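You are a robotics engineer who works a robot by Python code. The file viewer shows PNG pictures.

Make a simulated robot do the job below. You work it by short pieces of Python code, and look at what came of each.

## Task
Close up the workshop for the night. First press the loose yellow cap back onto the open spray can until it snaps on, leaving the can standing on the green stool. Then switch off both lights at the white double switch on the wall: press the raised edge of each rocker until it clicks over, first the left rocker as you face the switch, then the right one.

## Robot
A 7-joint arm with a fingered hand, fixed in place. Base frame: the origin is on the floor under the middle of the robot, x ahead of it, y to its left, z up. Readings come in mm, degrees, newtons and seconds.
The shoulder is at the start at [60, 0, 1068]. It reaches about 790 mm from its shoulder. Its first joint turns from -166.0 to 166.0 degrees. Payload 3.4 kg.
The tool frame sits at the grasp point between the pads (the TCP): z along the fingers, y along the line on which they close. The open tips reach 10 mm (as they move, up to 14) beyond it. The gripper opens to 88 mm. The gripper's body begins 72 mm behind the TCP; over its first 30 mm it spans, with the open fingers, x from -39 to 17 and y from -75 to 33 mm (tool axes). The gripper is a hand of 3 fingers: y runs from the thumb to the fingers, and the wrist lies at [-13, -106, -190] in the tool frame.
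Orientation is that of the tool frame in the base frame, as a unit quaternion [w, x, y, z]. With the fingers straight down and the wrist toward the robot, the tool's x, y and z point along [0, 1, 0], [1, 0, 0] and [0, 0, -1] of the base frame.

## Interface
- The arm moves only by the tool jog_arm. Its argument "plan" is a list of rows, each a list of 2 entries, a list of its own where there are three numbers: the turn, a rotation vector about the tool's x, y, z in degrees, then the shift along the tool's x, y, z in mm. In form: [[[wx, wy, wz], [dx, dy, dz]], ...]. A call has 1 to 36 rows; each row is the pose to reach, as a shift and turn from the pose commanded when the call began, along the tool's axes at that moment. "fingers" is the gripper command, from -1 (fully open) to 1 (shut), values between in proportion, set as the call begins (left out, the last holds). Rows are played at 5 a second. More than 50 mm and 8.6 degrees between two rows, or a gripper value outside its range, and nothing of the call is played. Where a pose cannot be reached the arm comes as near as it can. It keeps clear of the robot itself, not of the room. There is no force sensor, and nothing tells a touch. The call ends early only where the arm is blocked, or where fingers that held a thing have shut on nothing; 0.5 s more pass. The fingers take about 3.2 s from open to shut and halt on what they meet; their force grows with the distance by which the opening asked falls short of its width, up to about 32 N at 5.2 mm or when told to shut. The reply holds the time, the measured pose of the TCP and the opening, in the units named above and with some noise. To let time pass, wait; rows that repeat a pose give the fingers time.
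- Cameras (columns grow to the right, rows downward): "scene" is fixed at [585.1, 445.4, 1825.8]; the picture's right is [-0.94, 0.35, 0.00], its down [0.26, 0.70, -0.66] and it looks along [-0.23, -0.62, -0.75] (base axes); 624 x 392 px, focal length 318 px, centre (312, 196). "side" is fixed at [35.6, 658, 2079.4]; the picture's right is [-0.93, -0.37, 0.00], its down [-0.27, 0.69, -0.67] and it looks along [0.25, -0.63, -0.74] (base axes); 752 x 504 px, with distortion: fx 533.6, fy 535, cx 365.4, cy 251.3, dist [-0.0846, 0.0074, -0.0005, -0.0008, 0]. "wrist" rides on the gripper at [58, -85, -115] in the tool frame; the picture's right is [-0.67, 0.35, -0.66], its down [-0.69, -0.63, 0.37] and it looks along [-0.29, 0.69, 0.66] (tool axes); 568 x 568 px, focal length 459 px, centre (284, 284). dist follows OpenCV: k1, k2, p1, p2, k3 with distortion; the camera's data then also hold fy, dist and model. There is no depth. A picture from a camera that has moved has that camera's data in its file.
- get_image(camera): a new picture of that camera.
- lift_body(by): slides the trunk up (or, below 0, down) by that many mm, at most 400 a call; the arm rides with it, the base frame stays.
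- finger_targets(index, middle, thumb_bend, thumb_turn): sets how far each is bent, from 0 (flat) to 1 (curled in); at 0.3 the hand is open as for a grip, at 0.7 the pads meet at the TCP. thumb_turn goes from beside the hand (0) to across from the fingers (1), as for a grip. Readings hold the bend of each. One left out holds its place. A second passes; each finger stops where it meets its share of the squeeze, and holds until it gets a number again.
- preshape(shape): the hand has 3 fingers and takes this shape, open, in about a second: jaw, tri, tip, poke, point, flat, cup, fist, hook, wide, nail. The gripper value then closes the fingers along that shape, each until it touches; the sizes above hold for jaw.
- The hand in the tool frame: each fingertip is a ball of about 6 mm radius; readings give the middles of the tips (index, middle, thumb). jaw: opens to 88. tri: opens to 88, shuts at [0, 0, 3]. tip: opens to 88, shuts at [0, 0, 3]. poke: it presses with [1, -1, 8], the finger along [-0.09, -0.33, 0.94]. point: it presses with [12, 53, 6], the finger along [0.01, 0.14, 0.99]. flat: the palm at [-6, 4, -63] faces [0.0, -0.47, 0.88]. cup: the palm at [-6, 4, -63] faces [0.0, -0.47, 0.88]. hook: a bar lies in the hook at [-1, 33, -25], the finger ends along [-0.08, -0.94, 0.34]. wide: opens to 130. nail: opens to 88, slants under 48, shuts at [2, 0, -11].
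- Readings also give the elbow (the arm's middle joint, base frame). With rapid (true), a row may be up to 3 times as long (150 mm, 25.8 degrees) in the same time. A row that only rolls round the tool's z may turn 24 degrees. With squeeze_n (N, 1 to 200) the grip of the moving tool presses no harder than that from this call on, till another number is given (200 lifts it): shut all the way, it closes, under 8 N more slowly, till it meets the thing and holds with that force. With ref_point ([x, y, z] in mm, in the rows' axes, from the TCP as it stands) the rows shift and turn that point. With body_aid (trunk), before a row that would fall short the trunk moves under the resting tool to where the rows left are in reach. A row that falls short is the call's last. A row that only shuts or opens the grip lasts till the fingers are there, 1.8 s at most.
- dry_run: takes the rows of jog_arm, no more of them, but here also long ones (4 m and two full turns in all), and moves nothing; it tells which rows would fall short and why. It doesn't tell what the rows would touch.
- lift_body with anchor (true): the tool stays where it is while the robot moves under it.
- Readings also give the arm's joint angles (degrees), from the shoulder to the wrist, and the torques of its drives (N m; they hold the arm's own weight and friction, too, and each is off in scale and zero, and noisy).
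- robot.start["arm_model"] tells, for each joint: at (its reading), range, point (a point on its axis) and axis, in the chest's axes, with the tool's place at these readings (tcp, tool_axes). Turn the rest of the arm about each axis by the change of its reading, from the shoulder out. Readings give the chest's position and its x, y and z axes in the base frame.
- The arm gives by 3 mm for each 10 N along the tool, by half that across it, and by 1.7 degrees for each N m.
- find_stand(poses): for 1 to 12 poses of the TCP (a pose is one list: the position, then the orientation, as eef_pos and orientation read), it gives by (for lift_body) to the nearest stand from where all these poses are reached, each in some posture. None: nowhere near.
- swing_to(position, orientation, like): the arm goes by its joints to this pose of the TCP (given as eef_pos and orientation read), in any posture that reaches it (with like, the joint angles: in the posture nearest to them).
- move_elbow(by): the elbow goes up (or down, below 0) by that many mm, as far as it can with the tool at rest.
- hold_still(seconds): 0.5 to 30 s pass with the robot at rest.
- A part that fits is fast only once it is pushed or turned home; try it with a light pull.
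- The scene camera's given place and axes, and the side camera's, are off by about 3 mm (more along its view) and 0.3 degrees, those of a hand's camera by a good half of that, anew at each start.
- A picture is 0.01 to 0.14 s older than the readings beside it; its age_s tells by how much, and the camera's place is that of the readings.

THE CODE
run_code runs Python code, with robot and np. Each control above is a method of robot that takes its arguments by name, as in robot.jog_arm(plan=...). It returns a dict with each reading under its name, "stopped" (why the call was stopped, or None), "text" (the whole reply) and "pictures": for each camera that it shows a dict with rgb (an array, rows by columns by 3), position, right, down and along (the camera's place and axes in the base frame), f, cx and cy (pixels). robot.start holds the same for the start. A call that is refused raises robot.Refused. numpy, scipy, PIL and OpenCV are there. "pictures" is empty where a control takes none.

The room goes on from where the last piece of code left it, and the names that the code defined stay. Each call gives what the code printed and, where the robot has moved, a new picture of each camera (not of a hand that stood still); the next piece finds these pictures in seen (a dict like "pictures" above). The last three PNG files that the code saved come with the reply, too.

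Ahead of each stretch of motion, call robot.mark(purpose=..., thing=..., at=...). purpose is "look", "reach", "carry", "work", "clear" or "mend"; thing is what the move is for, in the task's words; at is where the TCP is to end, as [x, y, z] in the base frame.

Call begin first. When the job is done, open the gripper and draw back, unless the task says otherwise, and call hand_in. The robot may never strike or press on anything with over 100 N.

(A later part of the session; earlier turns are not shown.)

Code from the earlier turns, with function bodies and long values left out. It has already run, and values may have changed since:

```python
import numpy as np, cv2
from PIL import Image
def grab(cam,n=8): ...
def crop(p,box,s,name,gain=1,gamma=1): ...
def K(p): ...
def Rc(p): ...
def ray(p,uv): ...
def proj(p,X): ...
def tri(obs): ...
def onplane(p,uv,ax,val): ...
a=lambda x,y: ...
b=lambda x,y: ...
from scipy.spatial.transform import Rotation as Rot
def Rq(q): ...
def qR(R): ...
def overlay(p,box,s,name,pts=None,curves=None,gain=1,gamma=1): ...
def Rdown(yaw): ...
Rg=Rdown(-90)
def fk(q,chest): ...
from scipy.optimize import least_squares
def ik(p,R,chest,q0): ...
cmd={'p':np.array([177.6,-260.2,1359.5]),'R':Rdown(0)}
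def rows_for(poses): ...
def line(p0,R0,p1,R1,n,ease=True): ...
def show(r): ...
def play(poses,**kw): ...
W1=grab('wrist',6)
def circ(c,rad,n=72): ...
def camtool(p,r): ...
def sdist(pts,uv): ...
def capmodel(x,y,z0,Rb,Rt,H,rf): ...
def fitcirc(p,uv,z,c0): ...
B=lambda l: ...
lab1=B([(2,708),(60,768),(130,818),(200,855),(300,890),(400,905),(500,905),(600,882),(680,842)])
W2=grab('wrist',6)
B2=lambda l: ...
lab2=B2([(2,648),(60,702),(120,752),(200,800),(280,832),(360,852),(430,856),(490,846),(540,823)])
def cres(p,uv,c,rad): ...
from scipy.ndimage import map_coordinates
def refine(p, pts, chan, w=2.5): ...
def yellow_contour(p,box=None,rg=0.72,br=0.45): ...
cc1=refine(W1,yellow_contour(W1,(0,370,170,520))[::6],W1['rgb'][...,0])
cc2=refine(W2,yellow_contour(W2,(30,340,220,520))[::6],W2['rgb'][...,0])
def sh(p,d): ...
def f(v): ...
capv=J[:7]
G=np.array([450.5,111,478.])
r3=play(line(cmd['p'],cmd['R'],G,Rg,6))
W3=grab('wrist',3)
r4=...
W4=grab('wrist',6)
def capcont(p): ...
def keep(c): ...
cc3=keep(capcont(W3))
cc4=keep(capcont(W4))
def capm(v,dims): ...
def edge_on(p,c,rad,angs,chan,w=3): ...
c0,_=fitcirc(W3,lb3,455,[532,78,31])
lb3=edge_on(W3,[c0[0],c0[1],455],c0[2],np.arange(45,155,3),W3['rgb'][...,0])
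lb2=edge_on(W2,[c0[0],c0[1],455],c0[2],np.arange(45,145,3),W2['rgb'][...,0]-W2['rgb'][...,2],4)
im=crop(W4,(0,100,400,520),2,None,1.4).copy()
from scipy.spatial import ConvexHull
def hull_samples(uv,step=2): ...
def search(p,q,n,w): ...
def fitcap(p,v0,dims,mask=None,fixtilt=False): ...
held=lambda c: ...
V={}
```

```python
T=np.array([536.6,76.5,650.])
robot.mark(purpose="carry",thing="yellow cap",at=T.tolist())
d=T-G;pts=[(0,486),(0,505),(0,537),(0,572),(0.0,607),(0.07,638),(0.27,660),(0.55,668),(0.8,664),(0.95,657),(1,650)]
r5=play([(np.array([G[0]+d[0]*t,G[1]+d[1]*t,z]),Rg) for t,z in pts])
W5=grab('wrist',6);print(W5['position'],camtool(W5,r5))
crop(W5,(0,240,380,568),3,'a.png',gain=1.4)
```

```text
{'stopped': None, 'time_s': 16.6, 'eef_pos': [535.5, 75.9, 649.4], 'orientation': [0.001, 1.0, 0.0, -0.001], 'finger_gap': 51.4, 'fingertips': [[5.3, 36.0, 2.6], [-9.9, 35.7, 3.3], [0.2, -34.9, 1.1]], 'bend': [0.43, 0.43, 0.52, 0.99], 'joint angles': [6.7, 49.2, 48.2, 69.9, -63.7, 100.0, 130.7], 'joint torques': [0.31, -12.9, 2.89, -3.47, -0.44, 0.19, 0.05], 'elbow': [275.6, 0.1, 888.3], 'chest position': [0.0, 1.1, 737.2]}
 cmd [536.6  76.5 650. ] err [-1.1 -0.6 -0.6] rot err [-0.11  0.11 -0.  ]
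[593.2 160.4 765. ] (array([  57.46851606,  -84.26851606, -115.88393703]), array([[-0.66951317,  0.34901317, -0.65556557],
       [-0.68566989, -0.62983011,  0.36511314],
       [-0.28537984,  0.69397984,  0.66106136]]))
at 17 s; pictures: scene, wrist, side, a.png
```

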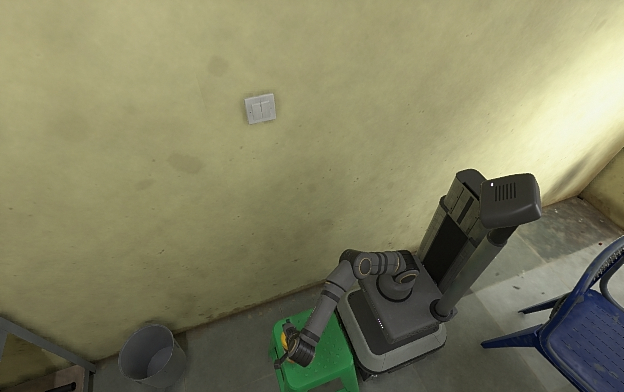

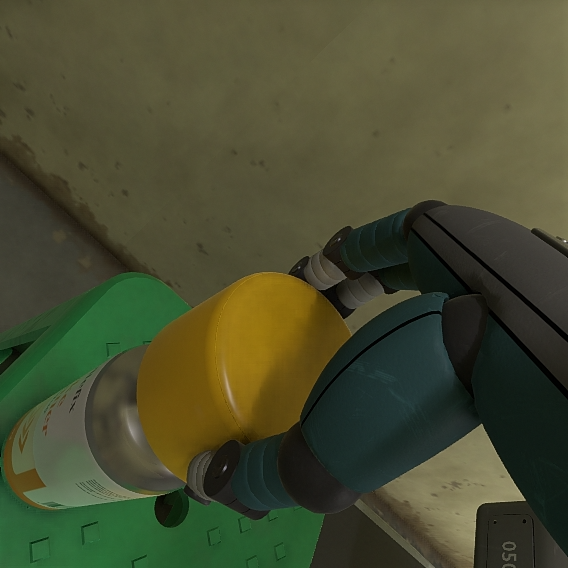

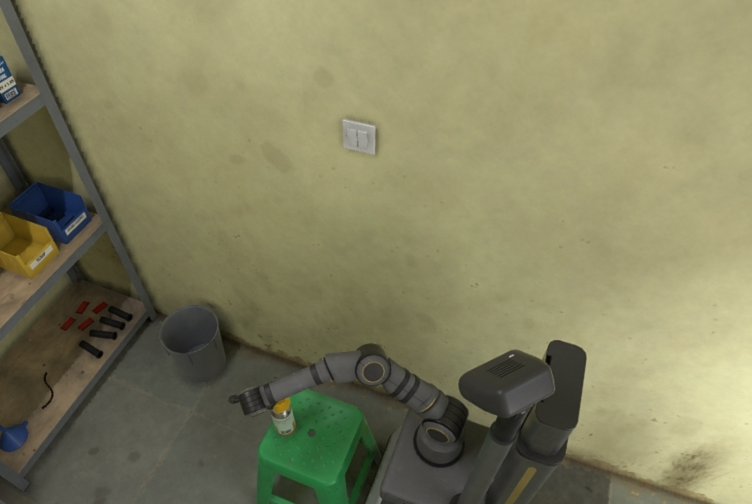

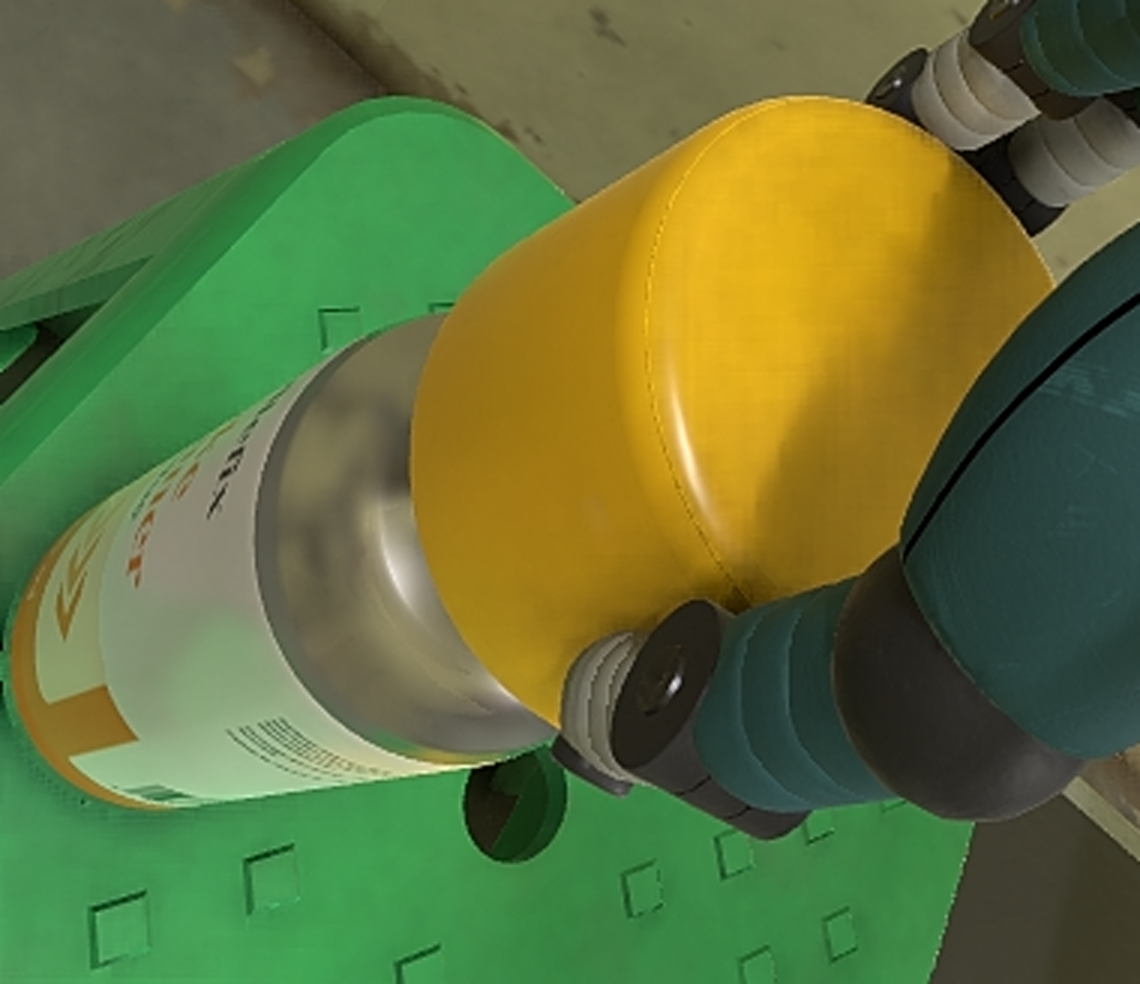

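```python
def fitring(p,c,rad,angs,ws=(5,2.5,1.5),freeR=False):
    c=np.array(c,float)
    for w in ws:
        t=np.radians(angs);q=proj(p,c+np.c_[rad*np.cos(t),rad*np.sin(t),0*t])
        tt=np.gradient(q,axis=0);n=np.c_[tt[:,1],-tt[:,0]];n/=np.linalg.norm(n,axis=1)[:,None]
        e=search(p,q,n,w);X=np.array([onplane(p,u,2,c[2]) for u in e])
        s=least_squares(lambda v:np.r_[np.hypot(X[:,0]-v[0],X[:,1]-v[1])-v[2],(0 if freeR else 100)*(v[2]-rad)],[c[0],c[1],rad],loss='soft_l1',f_scale=.1)
        c[:2]=s.x[:2];rad=s.x[2]
    return c.round(2),round(rad,2),round(s.fun.std(),2),e
rel=V['4'][0][:3]-W4['position']
v5,c5,e=fitcap(W5,[*(W5['position']+rel),0,.5],capv[3:],held);print('cap',v5.round(2),e,(v5[:3]-W5['position']).round(2))
l5=np.array([(300,395),(268,450),(254,520),(260,590),(290,665),(340,725),(400,756),(450,765)])/3+[0,240]
c0,_=fitcirc(W5,l5,577.6,[533,76,31.8]);print(c0,_)
o=fitring(W5,[c0[0],c0[1],577.6],c0[2],np.arange(-10,122,2),ws=(2,1.5),freeR=True);print(o[:3]);lab5=o[3]
# refine label rings in views 1,2 the same way
for p,l,an in((W1,lab1,np.arange(60,165,2)),(W2,lab2,np.arange(35,165,2))):
    c0,_=fitcirc(p,l,577.6,[533,76,31.8]);o=fitring(p,[c0[0],c0[1],577.6],c0[2],an,ws=(2,1.5),freeR=True);print(o[:3])
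for z in (575.6,577.6,579.6):print(z,fitcirc(W5,lab5,z,[533,76,31.8]))
c0,_=fitcirc(W5,lab5,577.6,[533,76,31.8])
overlay(W5,(0,240,380,568),3,'a.png',None,[circ([*c0[:2],577.6],c0[2]),circ([*c0[:2],454.5],c0[2]),circ(v5[:3],capv[3])],gain=1.4)
```

```text
cap [531.94  76.08 622.24   0.03   0.65] 0.18627448422264628 [ -61.26  -84.32 -142.76]
[533.25  76.36  31.82] 0.11
(array([533.25,  76.43, 577.6 ]), np.float64(31.72), np.float64(0.04))
(array([532.62,  77.11, 577.6 ]), np.float64(31.97), np.float64(0.22))
(array([533.72,  77.74, 577.6 ]), np.float64(31.4), np.float64(0.04))
575.6 (array([532.61,  75.53,  32.07]), np.float64(0.05))
577.6 (array([533.25,  76.43,  31.73]), np.float64(0.04))
579.6 (array([533.89,  77.33,  31.39]), np.float64(0.04))
at 17 s; pictures: a.png
```

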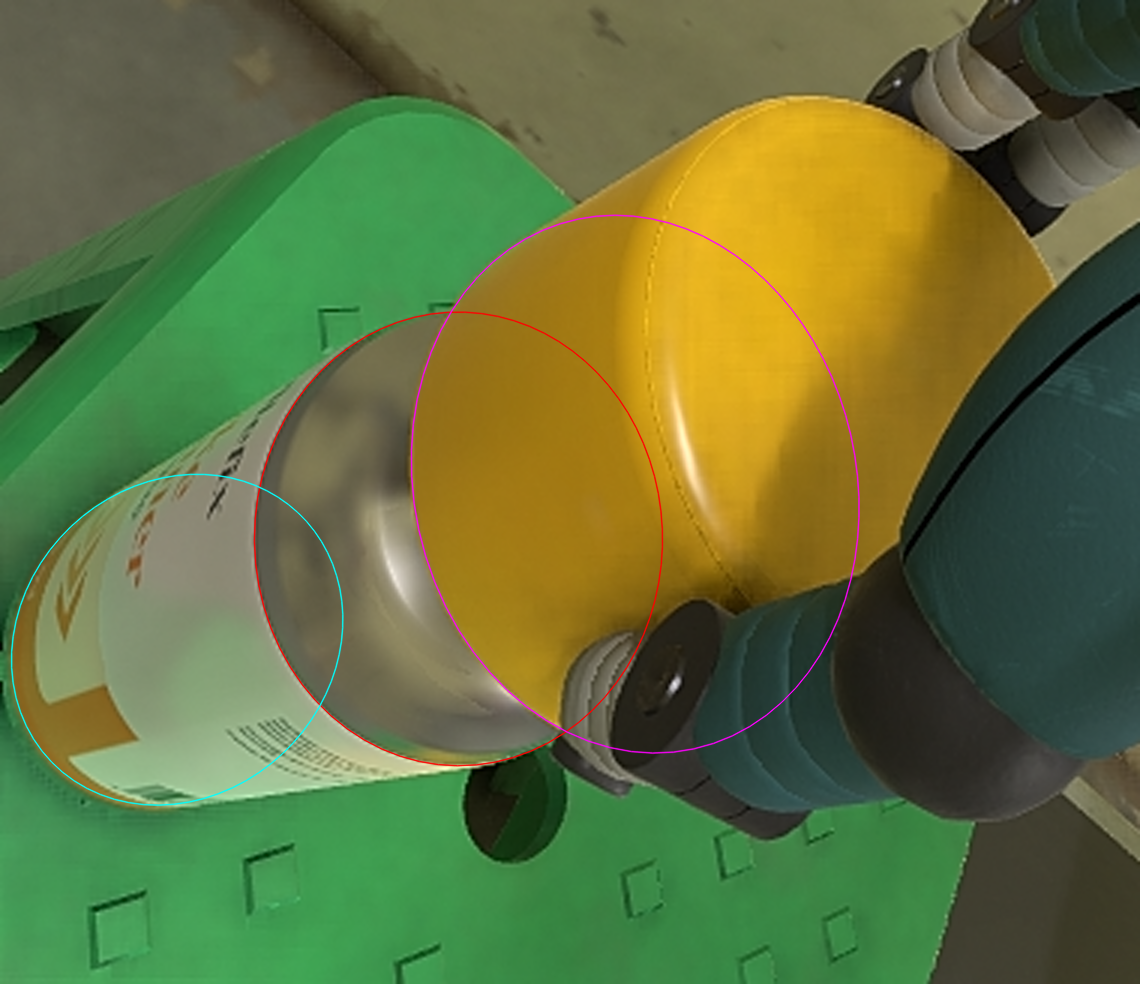

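```python
Rp=Rot.from_rotvec(np.radians([0,-0.4,0])).as_matrix()@Rg
T2=np.array([537.7,76.85,620.])
robot.mark(purpose="carry",thing="yellow cap",at=T2.tolist())
r6=play(line(cmd['p'],cmd['R'],T2,Rp,4))
def measure(name='a.png',ws=(6,3,1.5),an=np.arange(-5,112,2)):
    W=grab('wrist',4)
    v,c,e=fitcap(W,[*(W['position']+rel),0,.3],capv[3:],lambda c:held(c))
    print('cam',W['position'],'cap',v.round(2),round(e,2),'rel',(v[:3]-W['position']).round(2))
    o=fitring(W,[533.2,76.6,577.6],31.75,an,ws=ws);print('can',o[:3])
    o2=fitring(W,o[0],31.75,an,ws=(1.5,),freeR=True);print('can freeR',o2[:3])
    overlay(W,(0,240,380,568),3,name,None,[circ(o[0],o[1]),circ(v[:3],capv[3])],gain=1.4)
    return W,v,o
W6,v6,o6=measure()
```

```text
{'stopped': None, 'time_s': 17.8, 'eef_pos': [539.8, 76.4, 620.9], 'orientation': [0.001, 1.0, 0.0, -0.001], 'finger_gap': 51.4, 'fingertips': [[5.3, 36.0, 2.6], [-9.9, 35.7, 3.3], [0.2, -34.9, 1.1]], 'bend': [0.43, 0.43, 0.52, 0.99], 'joint angles': [7.1, 52.8, 48.7, 71.0, -66.1, 98.0, 133.4], 'joint torques': [0.19, -13.18, 3.21, -3.24, -0.29, 0.19, 0.06], 'elbow': [283.5, -0.3, 878.0], 'chest position': [0.0, 1.1, 737.5]}
 cmd [537.7  76.8 620. ] err [ 2.1 -0.4  0.9] rot err [-0.11  0.51 -0.  ]
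cam [597.6 160.5 733.9] cap [536.59  76.44 591.01   0.22   0.47] 0.24 rel [ -61.01  -84.06 -142.89]
can (array([535.07,  77.  , 577.6 ]), np.float64(31.75), np.float64(0.08))
can freeR (array([535.28,  77.27, 577.6 ]), np.float64(31.46), np.float64(0.08))
at 18 s; pictures: scene, wrist, side, a.png
```

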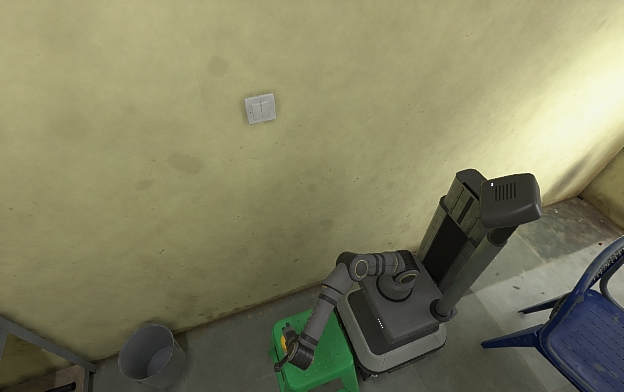

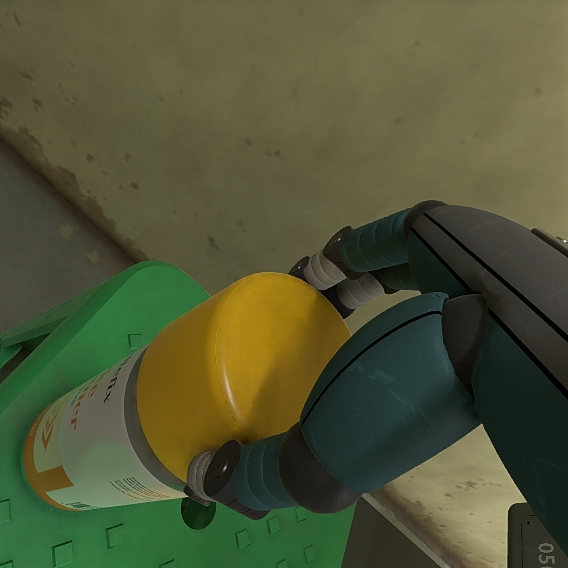

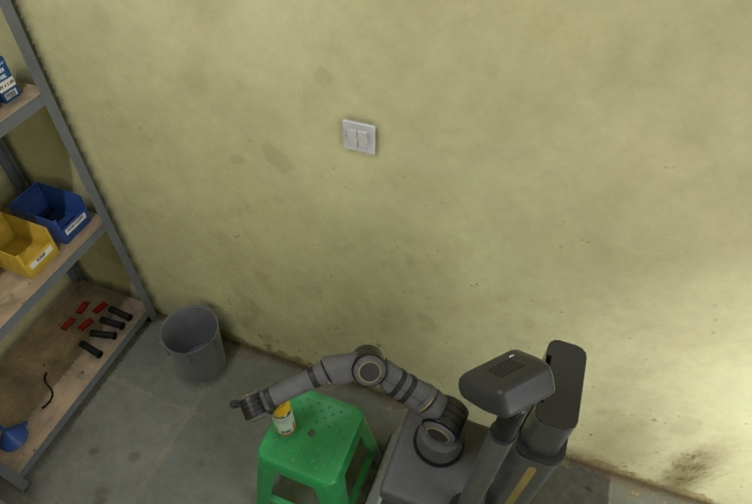

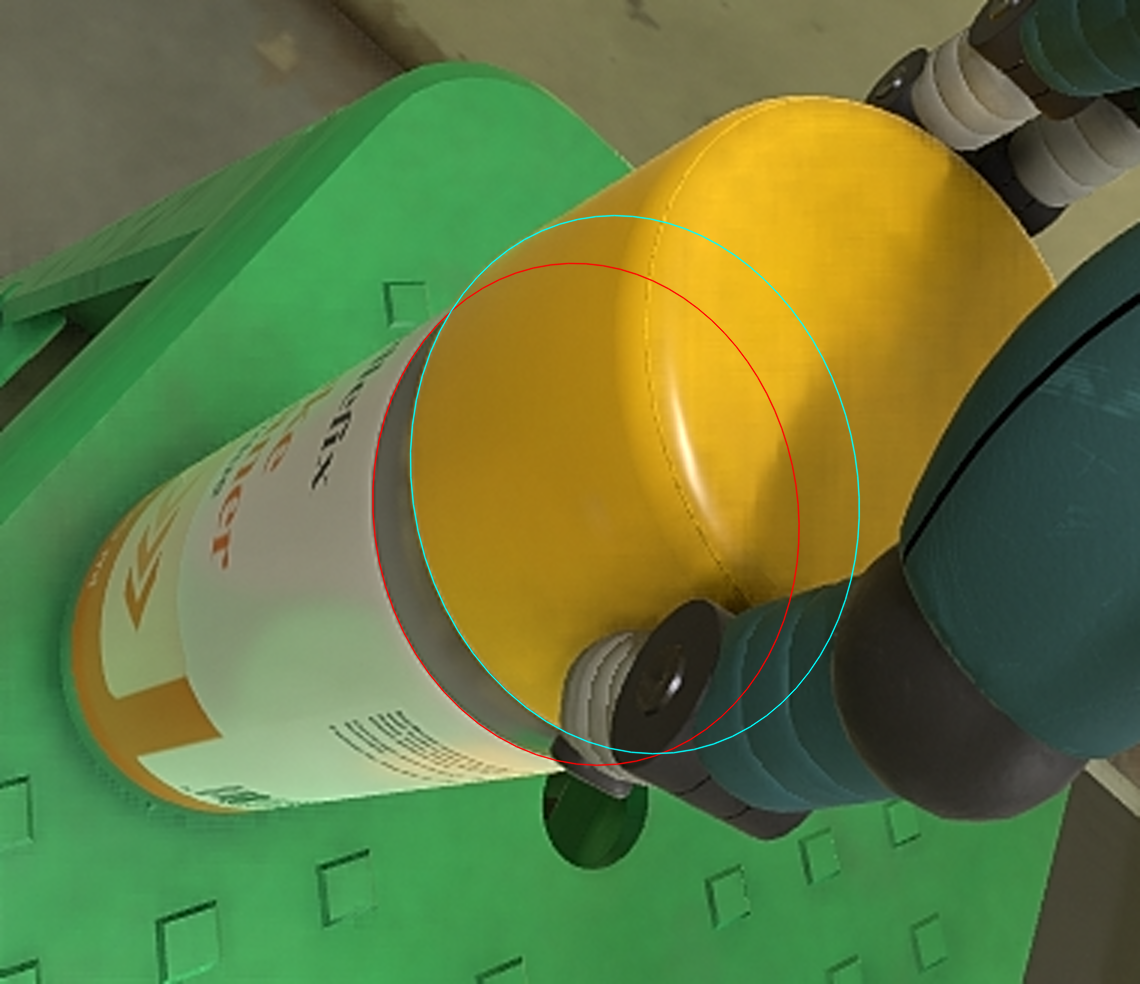

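```python
T3=np.array([536.0,76.9,612.])
robot.mark(purpose="carry",thing="yellow cap",at=T3.tolist())
r7=play([(np.array([536.4,76.9,616.]),Rp),(T3,Rp)])
W7,v7,o7=measure(ws=(3,1.5),an=np.arange(0,100,2))
```

```text
{'stopped': None, 'time_s': 18.6, 'eef_pos': [538.0, 77.0, 612.3], 'orientation': [0.001, 1.0, 0.0, 0.0], 'finger_gap': 51.4, 'fingertips': [[5.8, 35.2, 2.9], [-8.3, 35.8, 2.4], [0.2, -34.9, 1.1]], 'bend': [0.43, 0.43, 0.52, 0.99], 'joint angles': [7.1, 53.1, 48.3, 72.0, -66.2, 97.1, 134.3], 'joint torques': [-0.45, -12.24, 2.91, -3.26, -0.37, 0.22, 0.06], 'elbow': [280.7, -1.3, 875.7], 'chest position': [0.1, 1.1, 737.5]}
 cmd [536.   76.9 612. ] err [2.  0.1 0.3] rot err [-0.11  0.4  -0.  ]
cam [595.9 161.1 726.7] cap [535.5   76.89 583.91   0.31   0.15] 0.37 rel [ -60.4   -84.21 -142.79]
can (array([534.33,  76.95, 577.6 ]), np.float64(31.75), np.float64(0.36))
can freeR (array([535.1 ,  77.03, 577.6 ]), np.float64(31.51), np.float64(0.03))
at 19 s; pictures: scene, wrist, side, a.png
```

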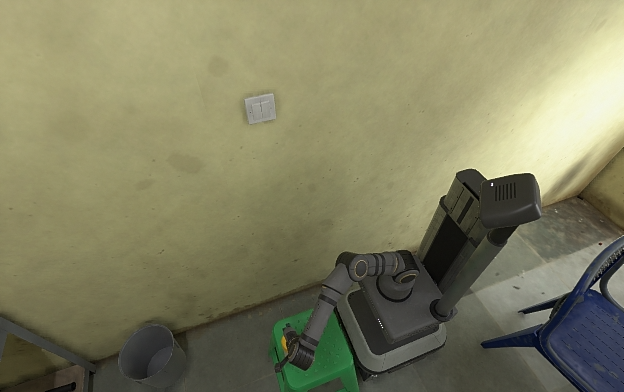

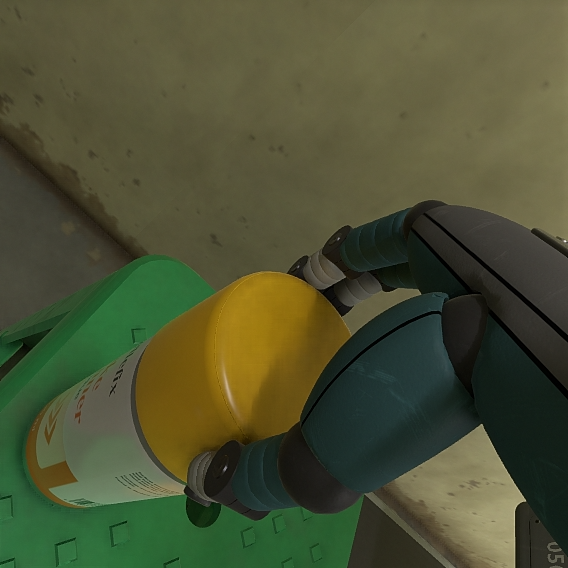

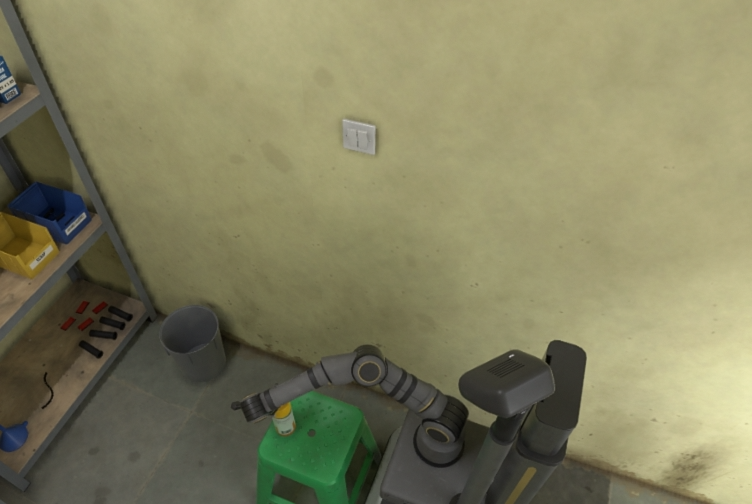

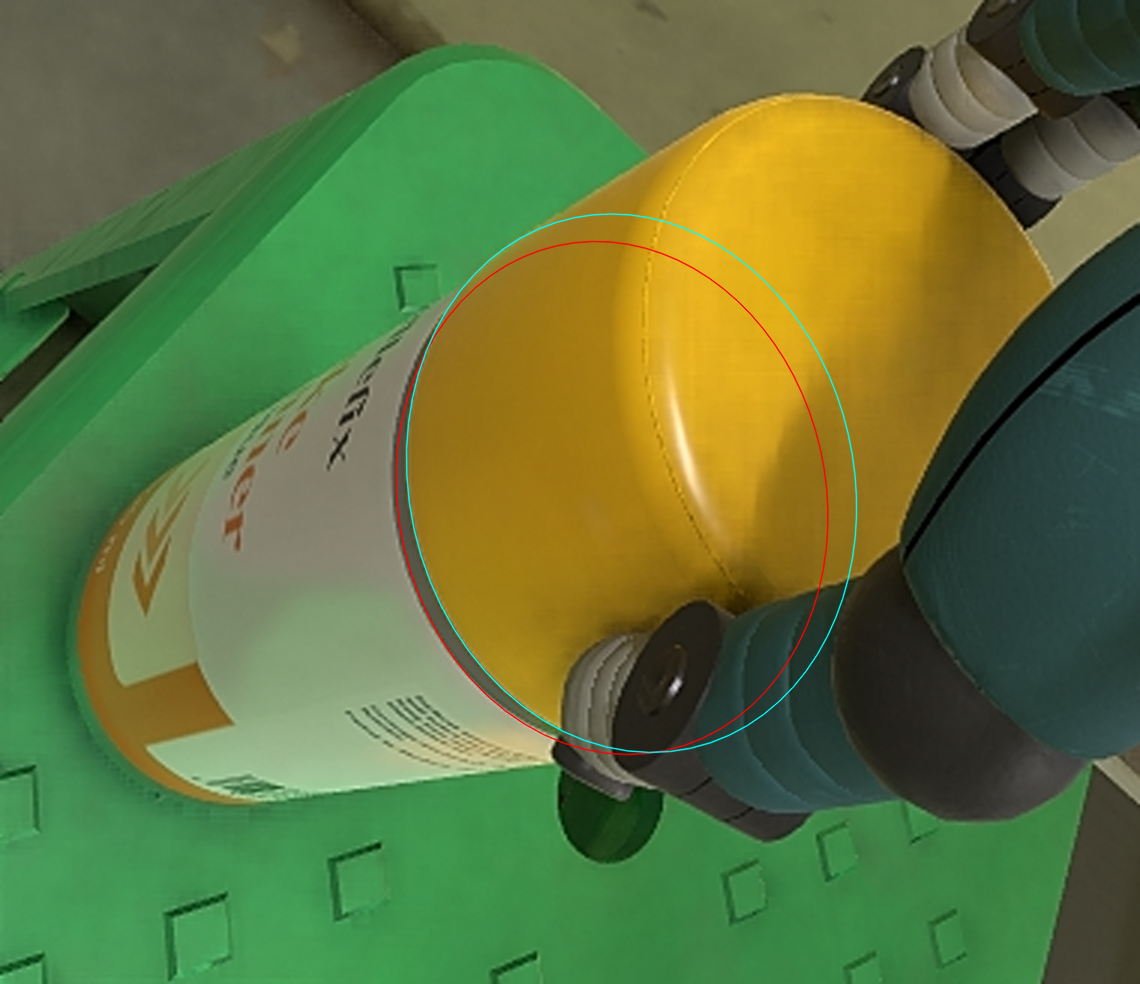

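```python
def force(r,r0):
    q=np.array(r['joint angles']);p,R,pts,axs=fk(q,np.array(r['chest position']))
    Jv=np.array([np.cross(axs[i],(p-pts[i])/1000) for i in range(7)])
    dt=np.array(r['joint torques'])-np.array(r0['joint torques'])
    wt=np.array([1,1,2,2,5,5,5.])
    return np.linalg.lstsq(Jv*wt[:,None],dt*wt,rcond=None)[0].round(1)
T4=np.array([535.3,76.9,602.])
robot.mark(purpose="work",thing="yellow cap",at=[535.3,76.9,607])
r8=play(line(cmd['p'],cmd['R'],T4,Rp,5,ease=False))
print('force by hand',force(r8,r6))
W8,v8,o8=measure(ws=(3,1.5),an=np.arange(0,100,2))
```

```text
{'stopped': None, 'time_s': 19.7, 'eef_pos': [536.8, 75.0, 607.5], 'orientation': [0.002, 1.0, -0.001, 0.002], 'finger_gap': 51.5, 'fingertips': [[4.8, 37.0, 2.8], [-9.2, 36.1, 3.4], [0.6, -34.8, 2.0]], 'bend': [0.43, 0.43, 0.53, 0.99], 'joint angles': [7.1, 53.3, 48.0, 72.5, -66.3, 96.5, 134.9], 'joint torques': [-0.64, -6.08, 1.57, -0.72, 0.65, -0.72, -0.02], 'elbow': [282.9, -2.0, 876.3], 'chest position': [-1.3, 0.2, 737.1]}
 cmd [535.3  76.9 602. ] err [ 1.5 -1.9  5.5] rot err [-0.23  0.17 -0.12]
force by hand [  0.6  -0.3 -13.7]
cam [594.8 160.6 723.3] cap [535.27  78.2  583.02  -0.18   0.23] 0.55 rel [ -59.53  -82.4  -140.28]
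can (array([534.67,  76.69, 577.6 ]), np.float64(31.75), np.float64(0.03))
can freeR (array([534.71,  76.68, 577.6 ]), np.float64(31.75), np.float64(0.03))
at 20 s; pictures: scene, wrist, side, a.png
```

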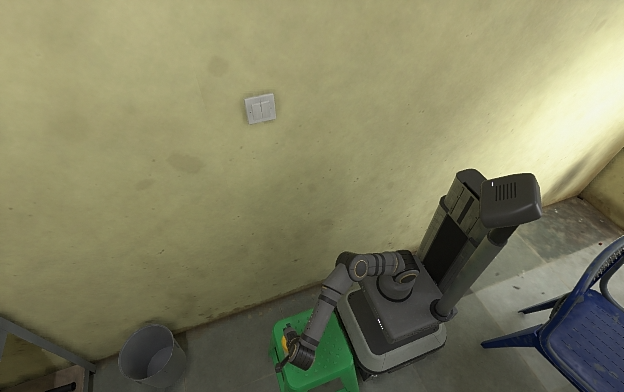

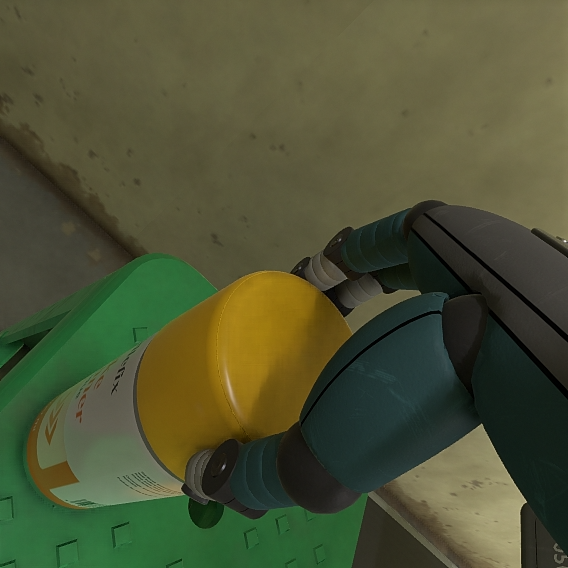

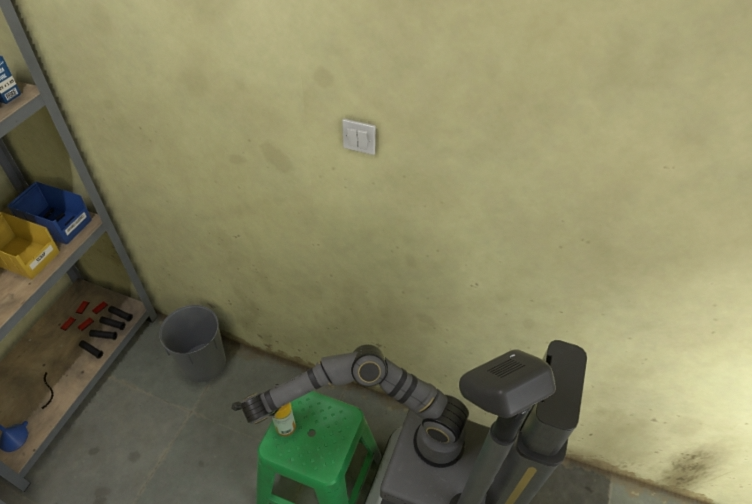

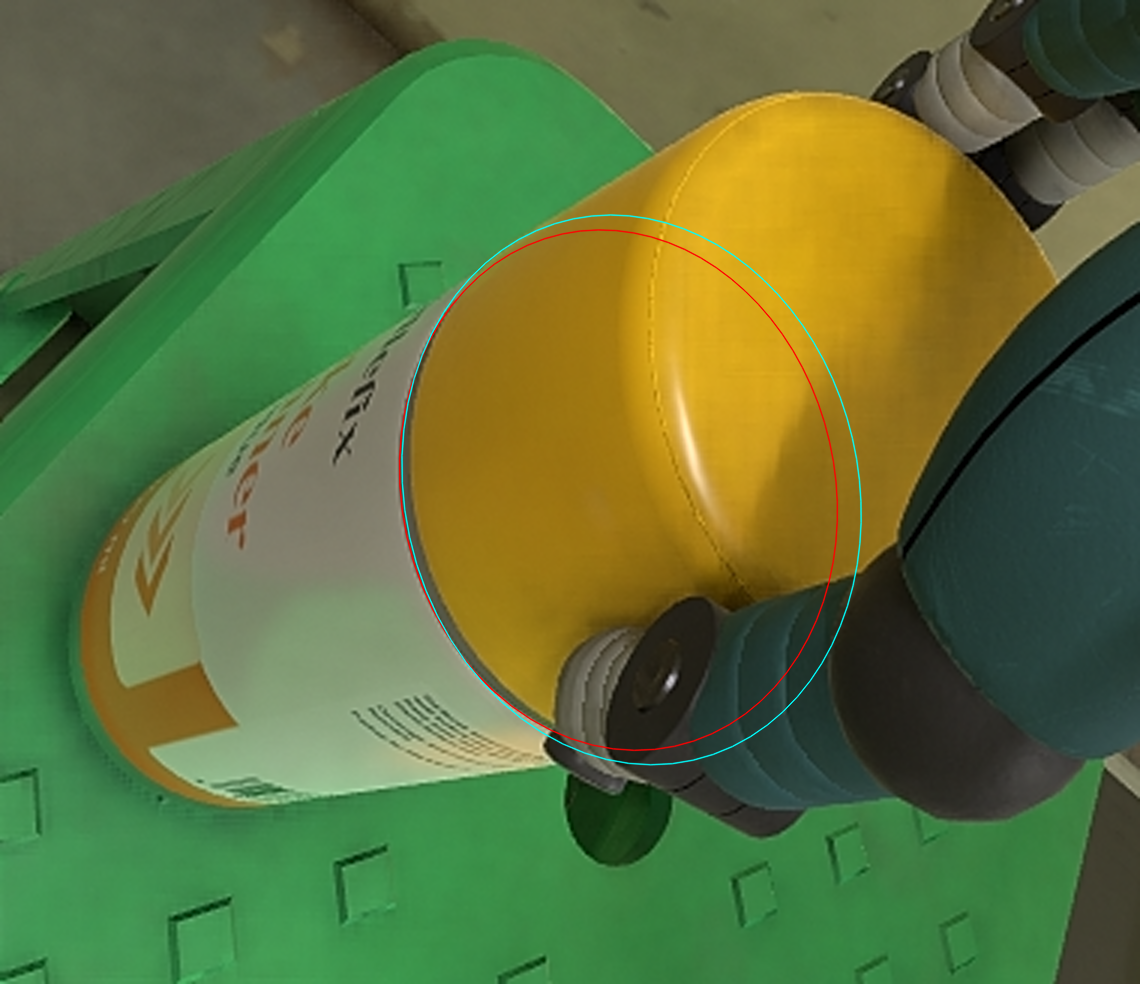

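```python
def yel(p):
    q=dict(p);a_=np.asarray(p['rgb'],float);y=a_[...,0]-a_[...,2];q['rgb']=np.dstack([y,y,y]);return q
def blu(p):
    q=dict(p);a_=np.asarray(p['rgb'],float);y=a_[...,2];q['rgb']=np.dstack([y,y,y]);return q
def meas2(W,name=None):
    v,c,e=fitcap(yel(W),[*(W['position']+rel+[0,0,2]),0,.3],capv[3:],held)
    o=fitring(blu(W),[534.7,76.7,577.6],31.75,np.arange(0,100,2),ws=(6,3,1.5))
    print('cam',W['position'],'cap',v.round(2),round(e,2),'rel',(v[:3]-W['position']).round(2),'can',o[:3])
    if name: crop(W,(0,240,380,568),3,name,gain=1.4)
for W in (W6,W7,W8): meas2(W)
T5=np.array([535.0,77.2,595.5])
robot.mark(purpose="work",thing="yellow cap",at=[535.3,76.9,604])
r9=play(line(cmd['p'],cmd['R'],T5,Rp,4,ease=False),squeeze_n=32)
print('force by hand',force(r9,r6))
W9=grab('wrist',4);meas2(W9,'a.png')
```

```text
cam [597.6 160.5 733.9] cap [536.54  76.39 590.91   0.21   0.38] 0.12 rel [ -61.06  -84.11 -142.99] can (array([535.09,  77.  , 577.6 ]), np.float64(31.75), np.float64(0.06))
cam [595.9 161.1 726.7] cap [535.41  76.81 583.82   0.14   0.14] 0.13 rel [ -60.49  -84.29 -142.88] can (array([534.94,  76.82, 577.6 ]), np.float64(31.75), np.float64(0.04))
cam [594.8 160.6 723.3] cap [534.52  76.14 581.14   0.11   0.01] 0.12 rel [ -60.28  -84.46 -142.16] can (array([534.7 ,  76.68, 577.6 ]), np.float64(31.75), np.float64(0.04))
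{'stopped': None, 'time_s': 20.9, 'eef_pos': [536.0, 76.5, 605.5], 'orientation': [0.003, 1.0, -0.001, 0.004], 'finger_gap': 49.4, 'fingertips': [[4.8, 37.0, 2.8], [-9.2, 36.1, 3.4], [0.5, -33.8, 2.4]], 'bend': [0.43, 0.43, 0.55, 0.99], 'joint angles': [7.1, 53.3, 47.8, 73.0, -66.3, 96.1, 135.4], 'joint torques': [0.14, -0.47, 0.53, 2.32, 2.19, -1.14, -0.16], 'elbow': [282.9, -2.0, 876.3], 'chest position': [-1.5, 0.0, 737.0]}
 cmd [535.   77.2 595.5] err [ 1.  -0.7 10. ] rot err [-0.34 -0.06 -0.12]
force by hand [ -2.3  -0.2 -25.5]
cam [592.2 161.  721.2] cap [532.74  76.18 579.86   0.42  -0.14] 0.14 rel [ -59.46  -84.82 -141.34] can (array([533.35,  77.02, 577.6 ]), np.float64(31.75), np.float64(0.04))
at 21 s; pictures: scene, wrist, side, a.png
```

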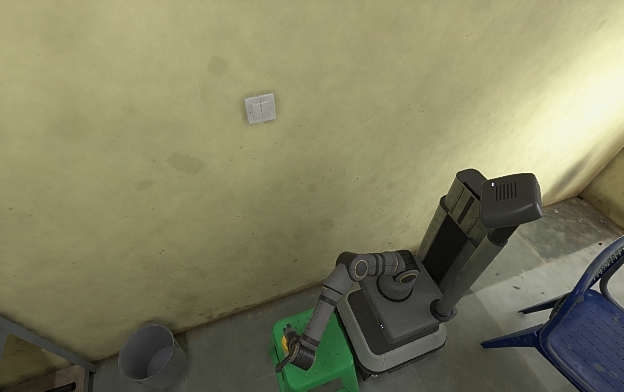

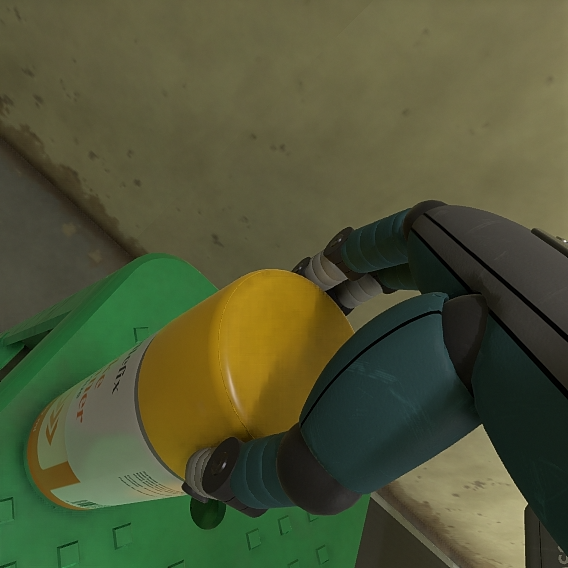

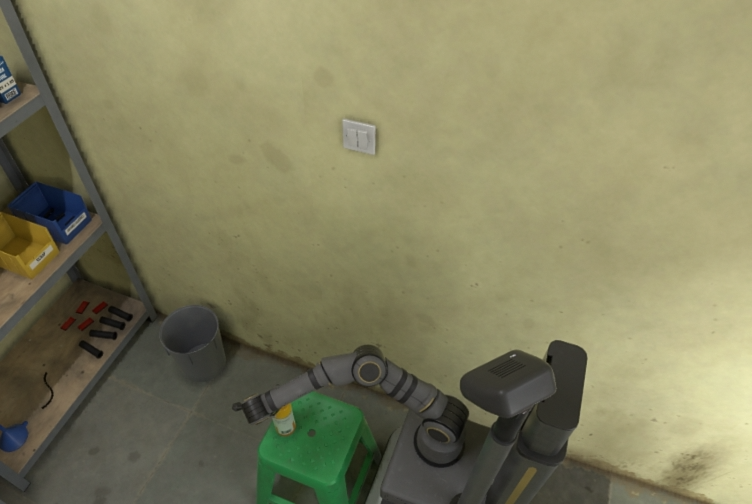

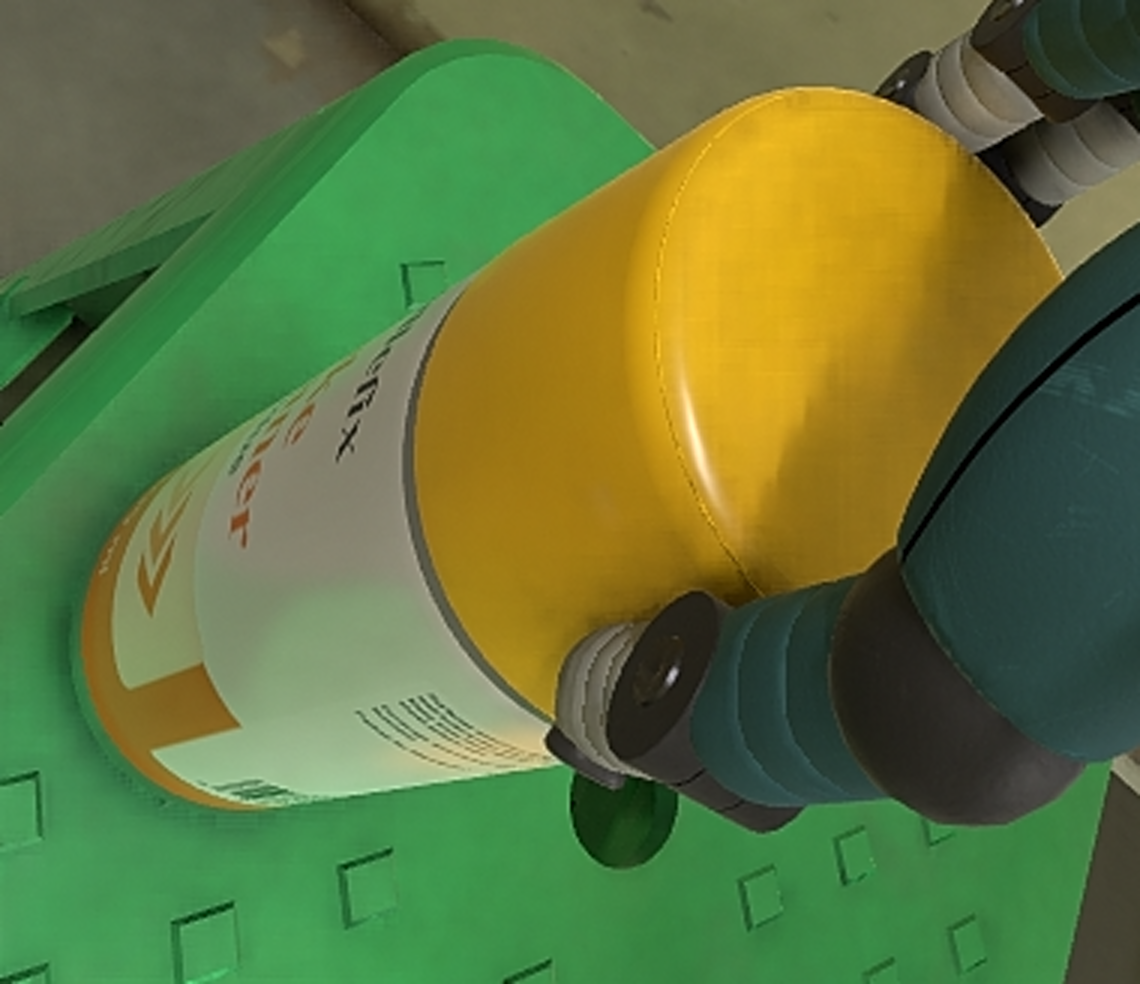

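```python
T6=np.array([535.3,77.3,590.])
r10=play(line(cmd['p'],cmd['R'],T6,Rp,3,ease=False))
print('force by hand',force(r10,r6))
W10=grab('wrist',4);meas2(W10,'a.png')
def strip(W):
    o=fitring(blu(W),[534.7,76.7,577.6],31.75,np.arange(0,100,2),ws=(6,3,1.5))
    o=fitring(blu(W),o[0],31.75,np.arange(0,100,2),ws=(1.5,),freeR=True)
    k=31.75/o[1];c=W['position']+(o[0]-W['position'])*k
    v,_,e=fitcap(yel(W),[*(c+[0,0,4]),0,.3],capv[3:],held)
    return 'cam rel can',(W['position']-c).round(2),'cap rel can',(v[:3]-c).round(2),v[3:].round(2)
for W in (W7,W8,W9,W10): print(strip(W))
Image.fromarray(np.hstack([crop(W,(120,340,200,490),4,None,1.4) for W in (W7,W8,W9,W10)])).save('b.png')
```

```text
{'stopped': None, 'time_s': 21.9, 'eef_pos': [537.0, 75.6, 604.5], 'orientation': [0.003, 1.0, -0.001, 0.009], 'finger_gap': 49.0, 'fingertips': [[3.6, 35.7, 3.6], [-9.2, 36.1, 3.4], [0.5, -33.8, 2.4]], 'bend': [0.43, 0.43, 0.55, 0.99], 'joint angles': [7.0, 53.3, 47.4, 73.3, -66.5, 95.6, 135.9], 'joint torques': [0.67, 3.27, -0.27, 3.62, 2.7, -1.91, -0.22], 'elbow': [282.9, -2.0, 876.3], 'chest position': [-2.0, -0.1, 737.0]}
 cmd [535.3  77.3 590. ] err [ 1.7 -1.7 14.5] rot err [-0.34 -0.63 -0.12]
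force by hand [ -0.9  -0.2 -33.6]
cam [591.6 160.1 719.1] cap [532.88  75.35 579.06   0.6   -0.25] 0.13 rel [ -58.72  -84.75 -140.04] can (array([533.62,  76.52, 577.6 ]), np.float64(31.75), np.float64(0.06))
('cam rel can', array([ 61.15,  84.57, 149.86]), 'cap rel can', array([0.66, 0.27, 6.97]), array([0.14, 0.13]))
('cam rel can', array([ 60.16,  84.01, 145.93]), 'cap rel can', array([-0.12, -0.45,  3.76]), array([0.11, 0.01]))
('cam rel can', array([ 59.04,  84.31, 144.42]), 'cap rel can', array([-0.41, -0.52,  3.07]), array([ 0.41, -0.14]))
('cam rel can', array([ 58.3 ,  84.13, 142.85]), 'cap rel can', array([-0.42, -0.61,  2.81]), array([ 0.61, -0.25]))
at 22 s; pictures: scene, wrist, side, a.png, b.png
```

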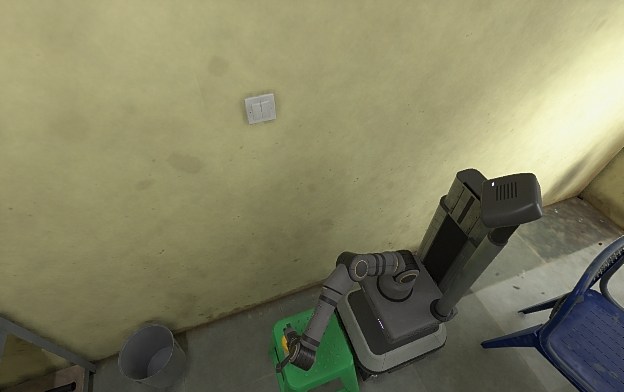

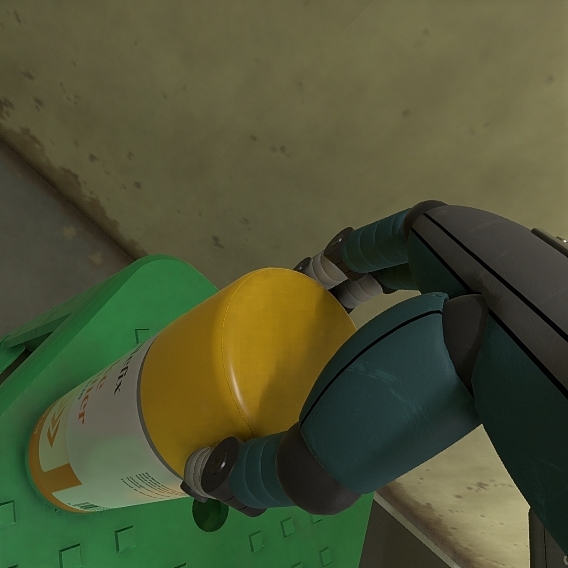

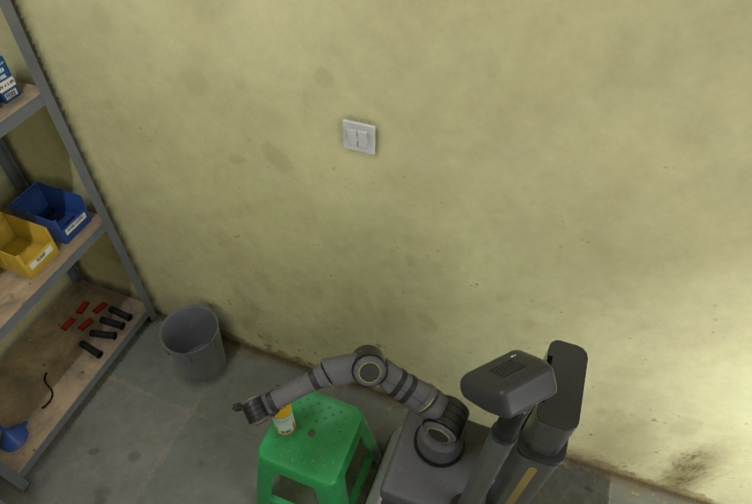

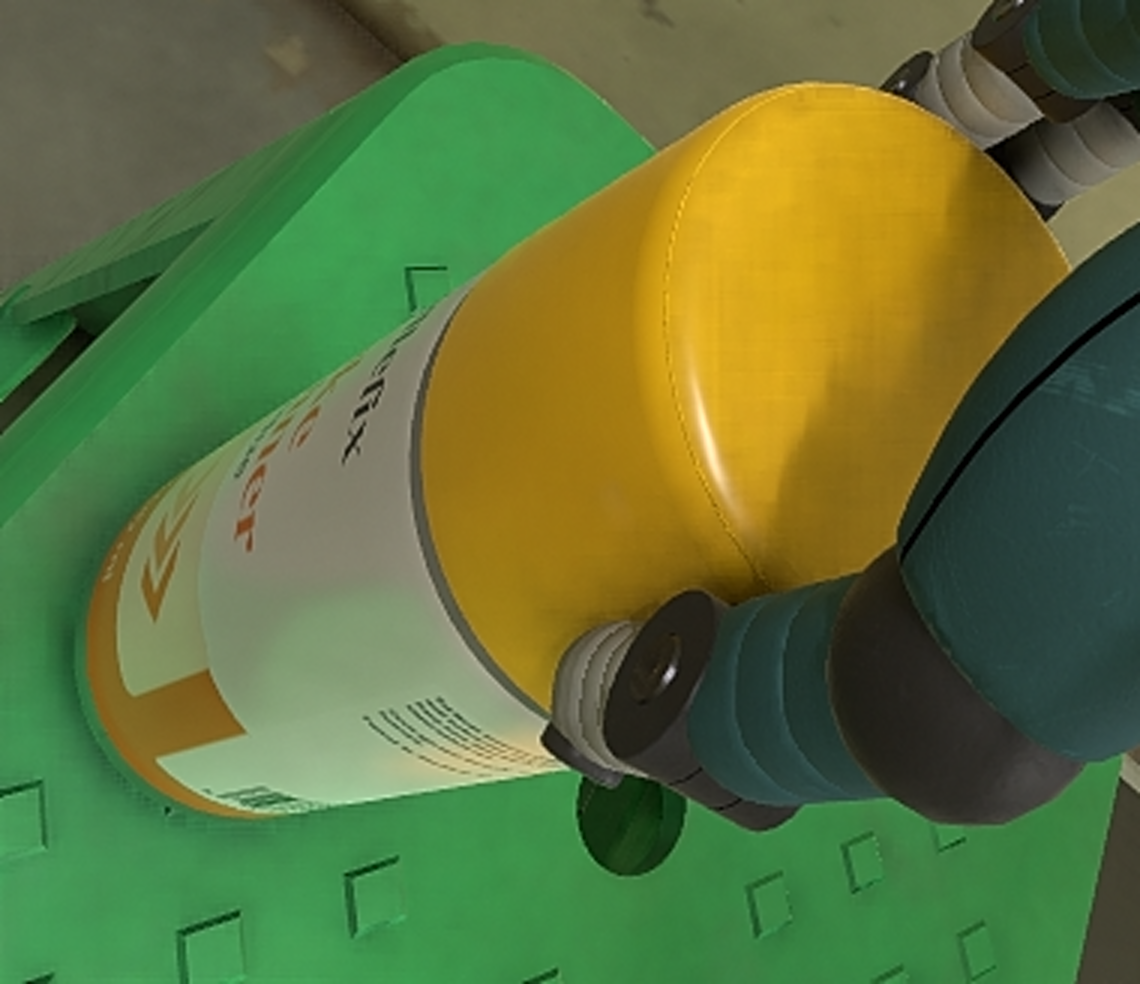

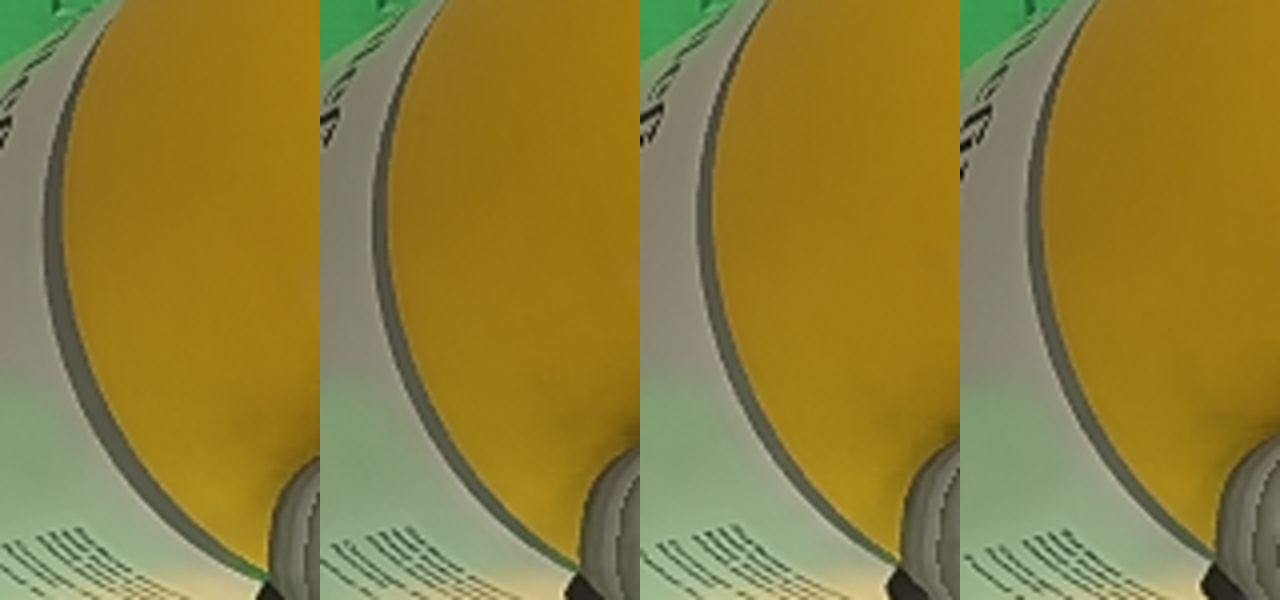

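```python
T7=np.array([536.5,76.7,613.])
robot.mark(purpose="work",thing="yellow cap",at=T7.tolist())
r11=play([(np.array([535.6,77.1,597.]),Rp),(np.array([536,76.9,604.]),Rp),(np.array([536.3,76.8,609.]),Rp),(T7,Rp)])
print('force by hand',force(r11,r6))
W11=grab('wrist',4);crop(W11,(0,240,380,568),3,'a.png',gain=1.4)
Image.fromarray(np.hstack([crop(W,(120,340,200,490),4,None,1.4) for W in (W7,W8,W10,W11)])).save('b.png')
print(W11['position'])
```

```text
{'stopped': None, 'time_s': 23.2, 'eef_pos': [537.3, 75.5, 611.5], 'orientation': [-0.001, 1.0, -0.001, 0.004], 'finger_gap': 48.7, 'fingertips': [[3.6, 35.7, 3.6], [-8.7, 36.2, 3.4], [0.6, -34.7, 1.4]], 'bend': [0.43, 0.43, 0.55, 0.99], 'joint angles': [7.0, 52.3, 47.4, 72.6, -65.3, 96.1, 134.5], 'joint torques': [-0.74, -14.38, 3.39, -4.42, -0.54, 0.56, 0.01], 'elbow': [282.4, -3.8, 879.8], 'chest position': [-0.9, -0.3, 737.8]}
 cmd [536.5  76.7 613. ] err [ 0.8 -1.2 -1.5] rot err [ 0.11 -0.06 -0.11]
force by hand [-0.4 -0.1  3.9]
[595.4 159.7 727.6]
at 23 s; pictures: scene, wrist, side, a.png, b.png
```

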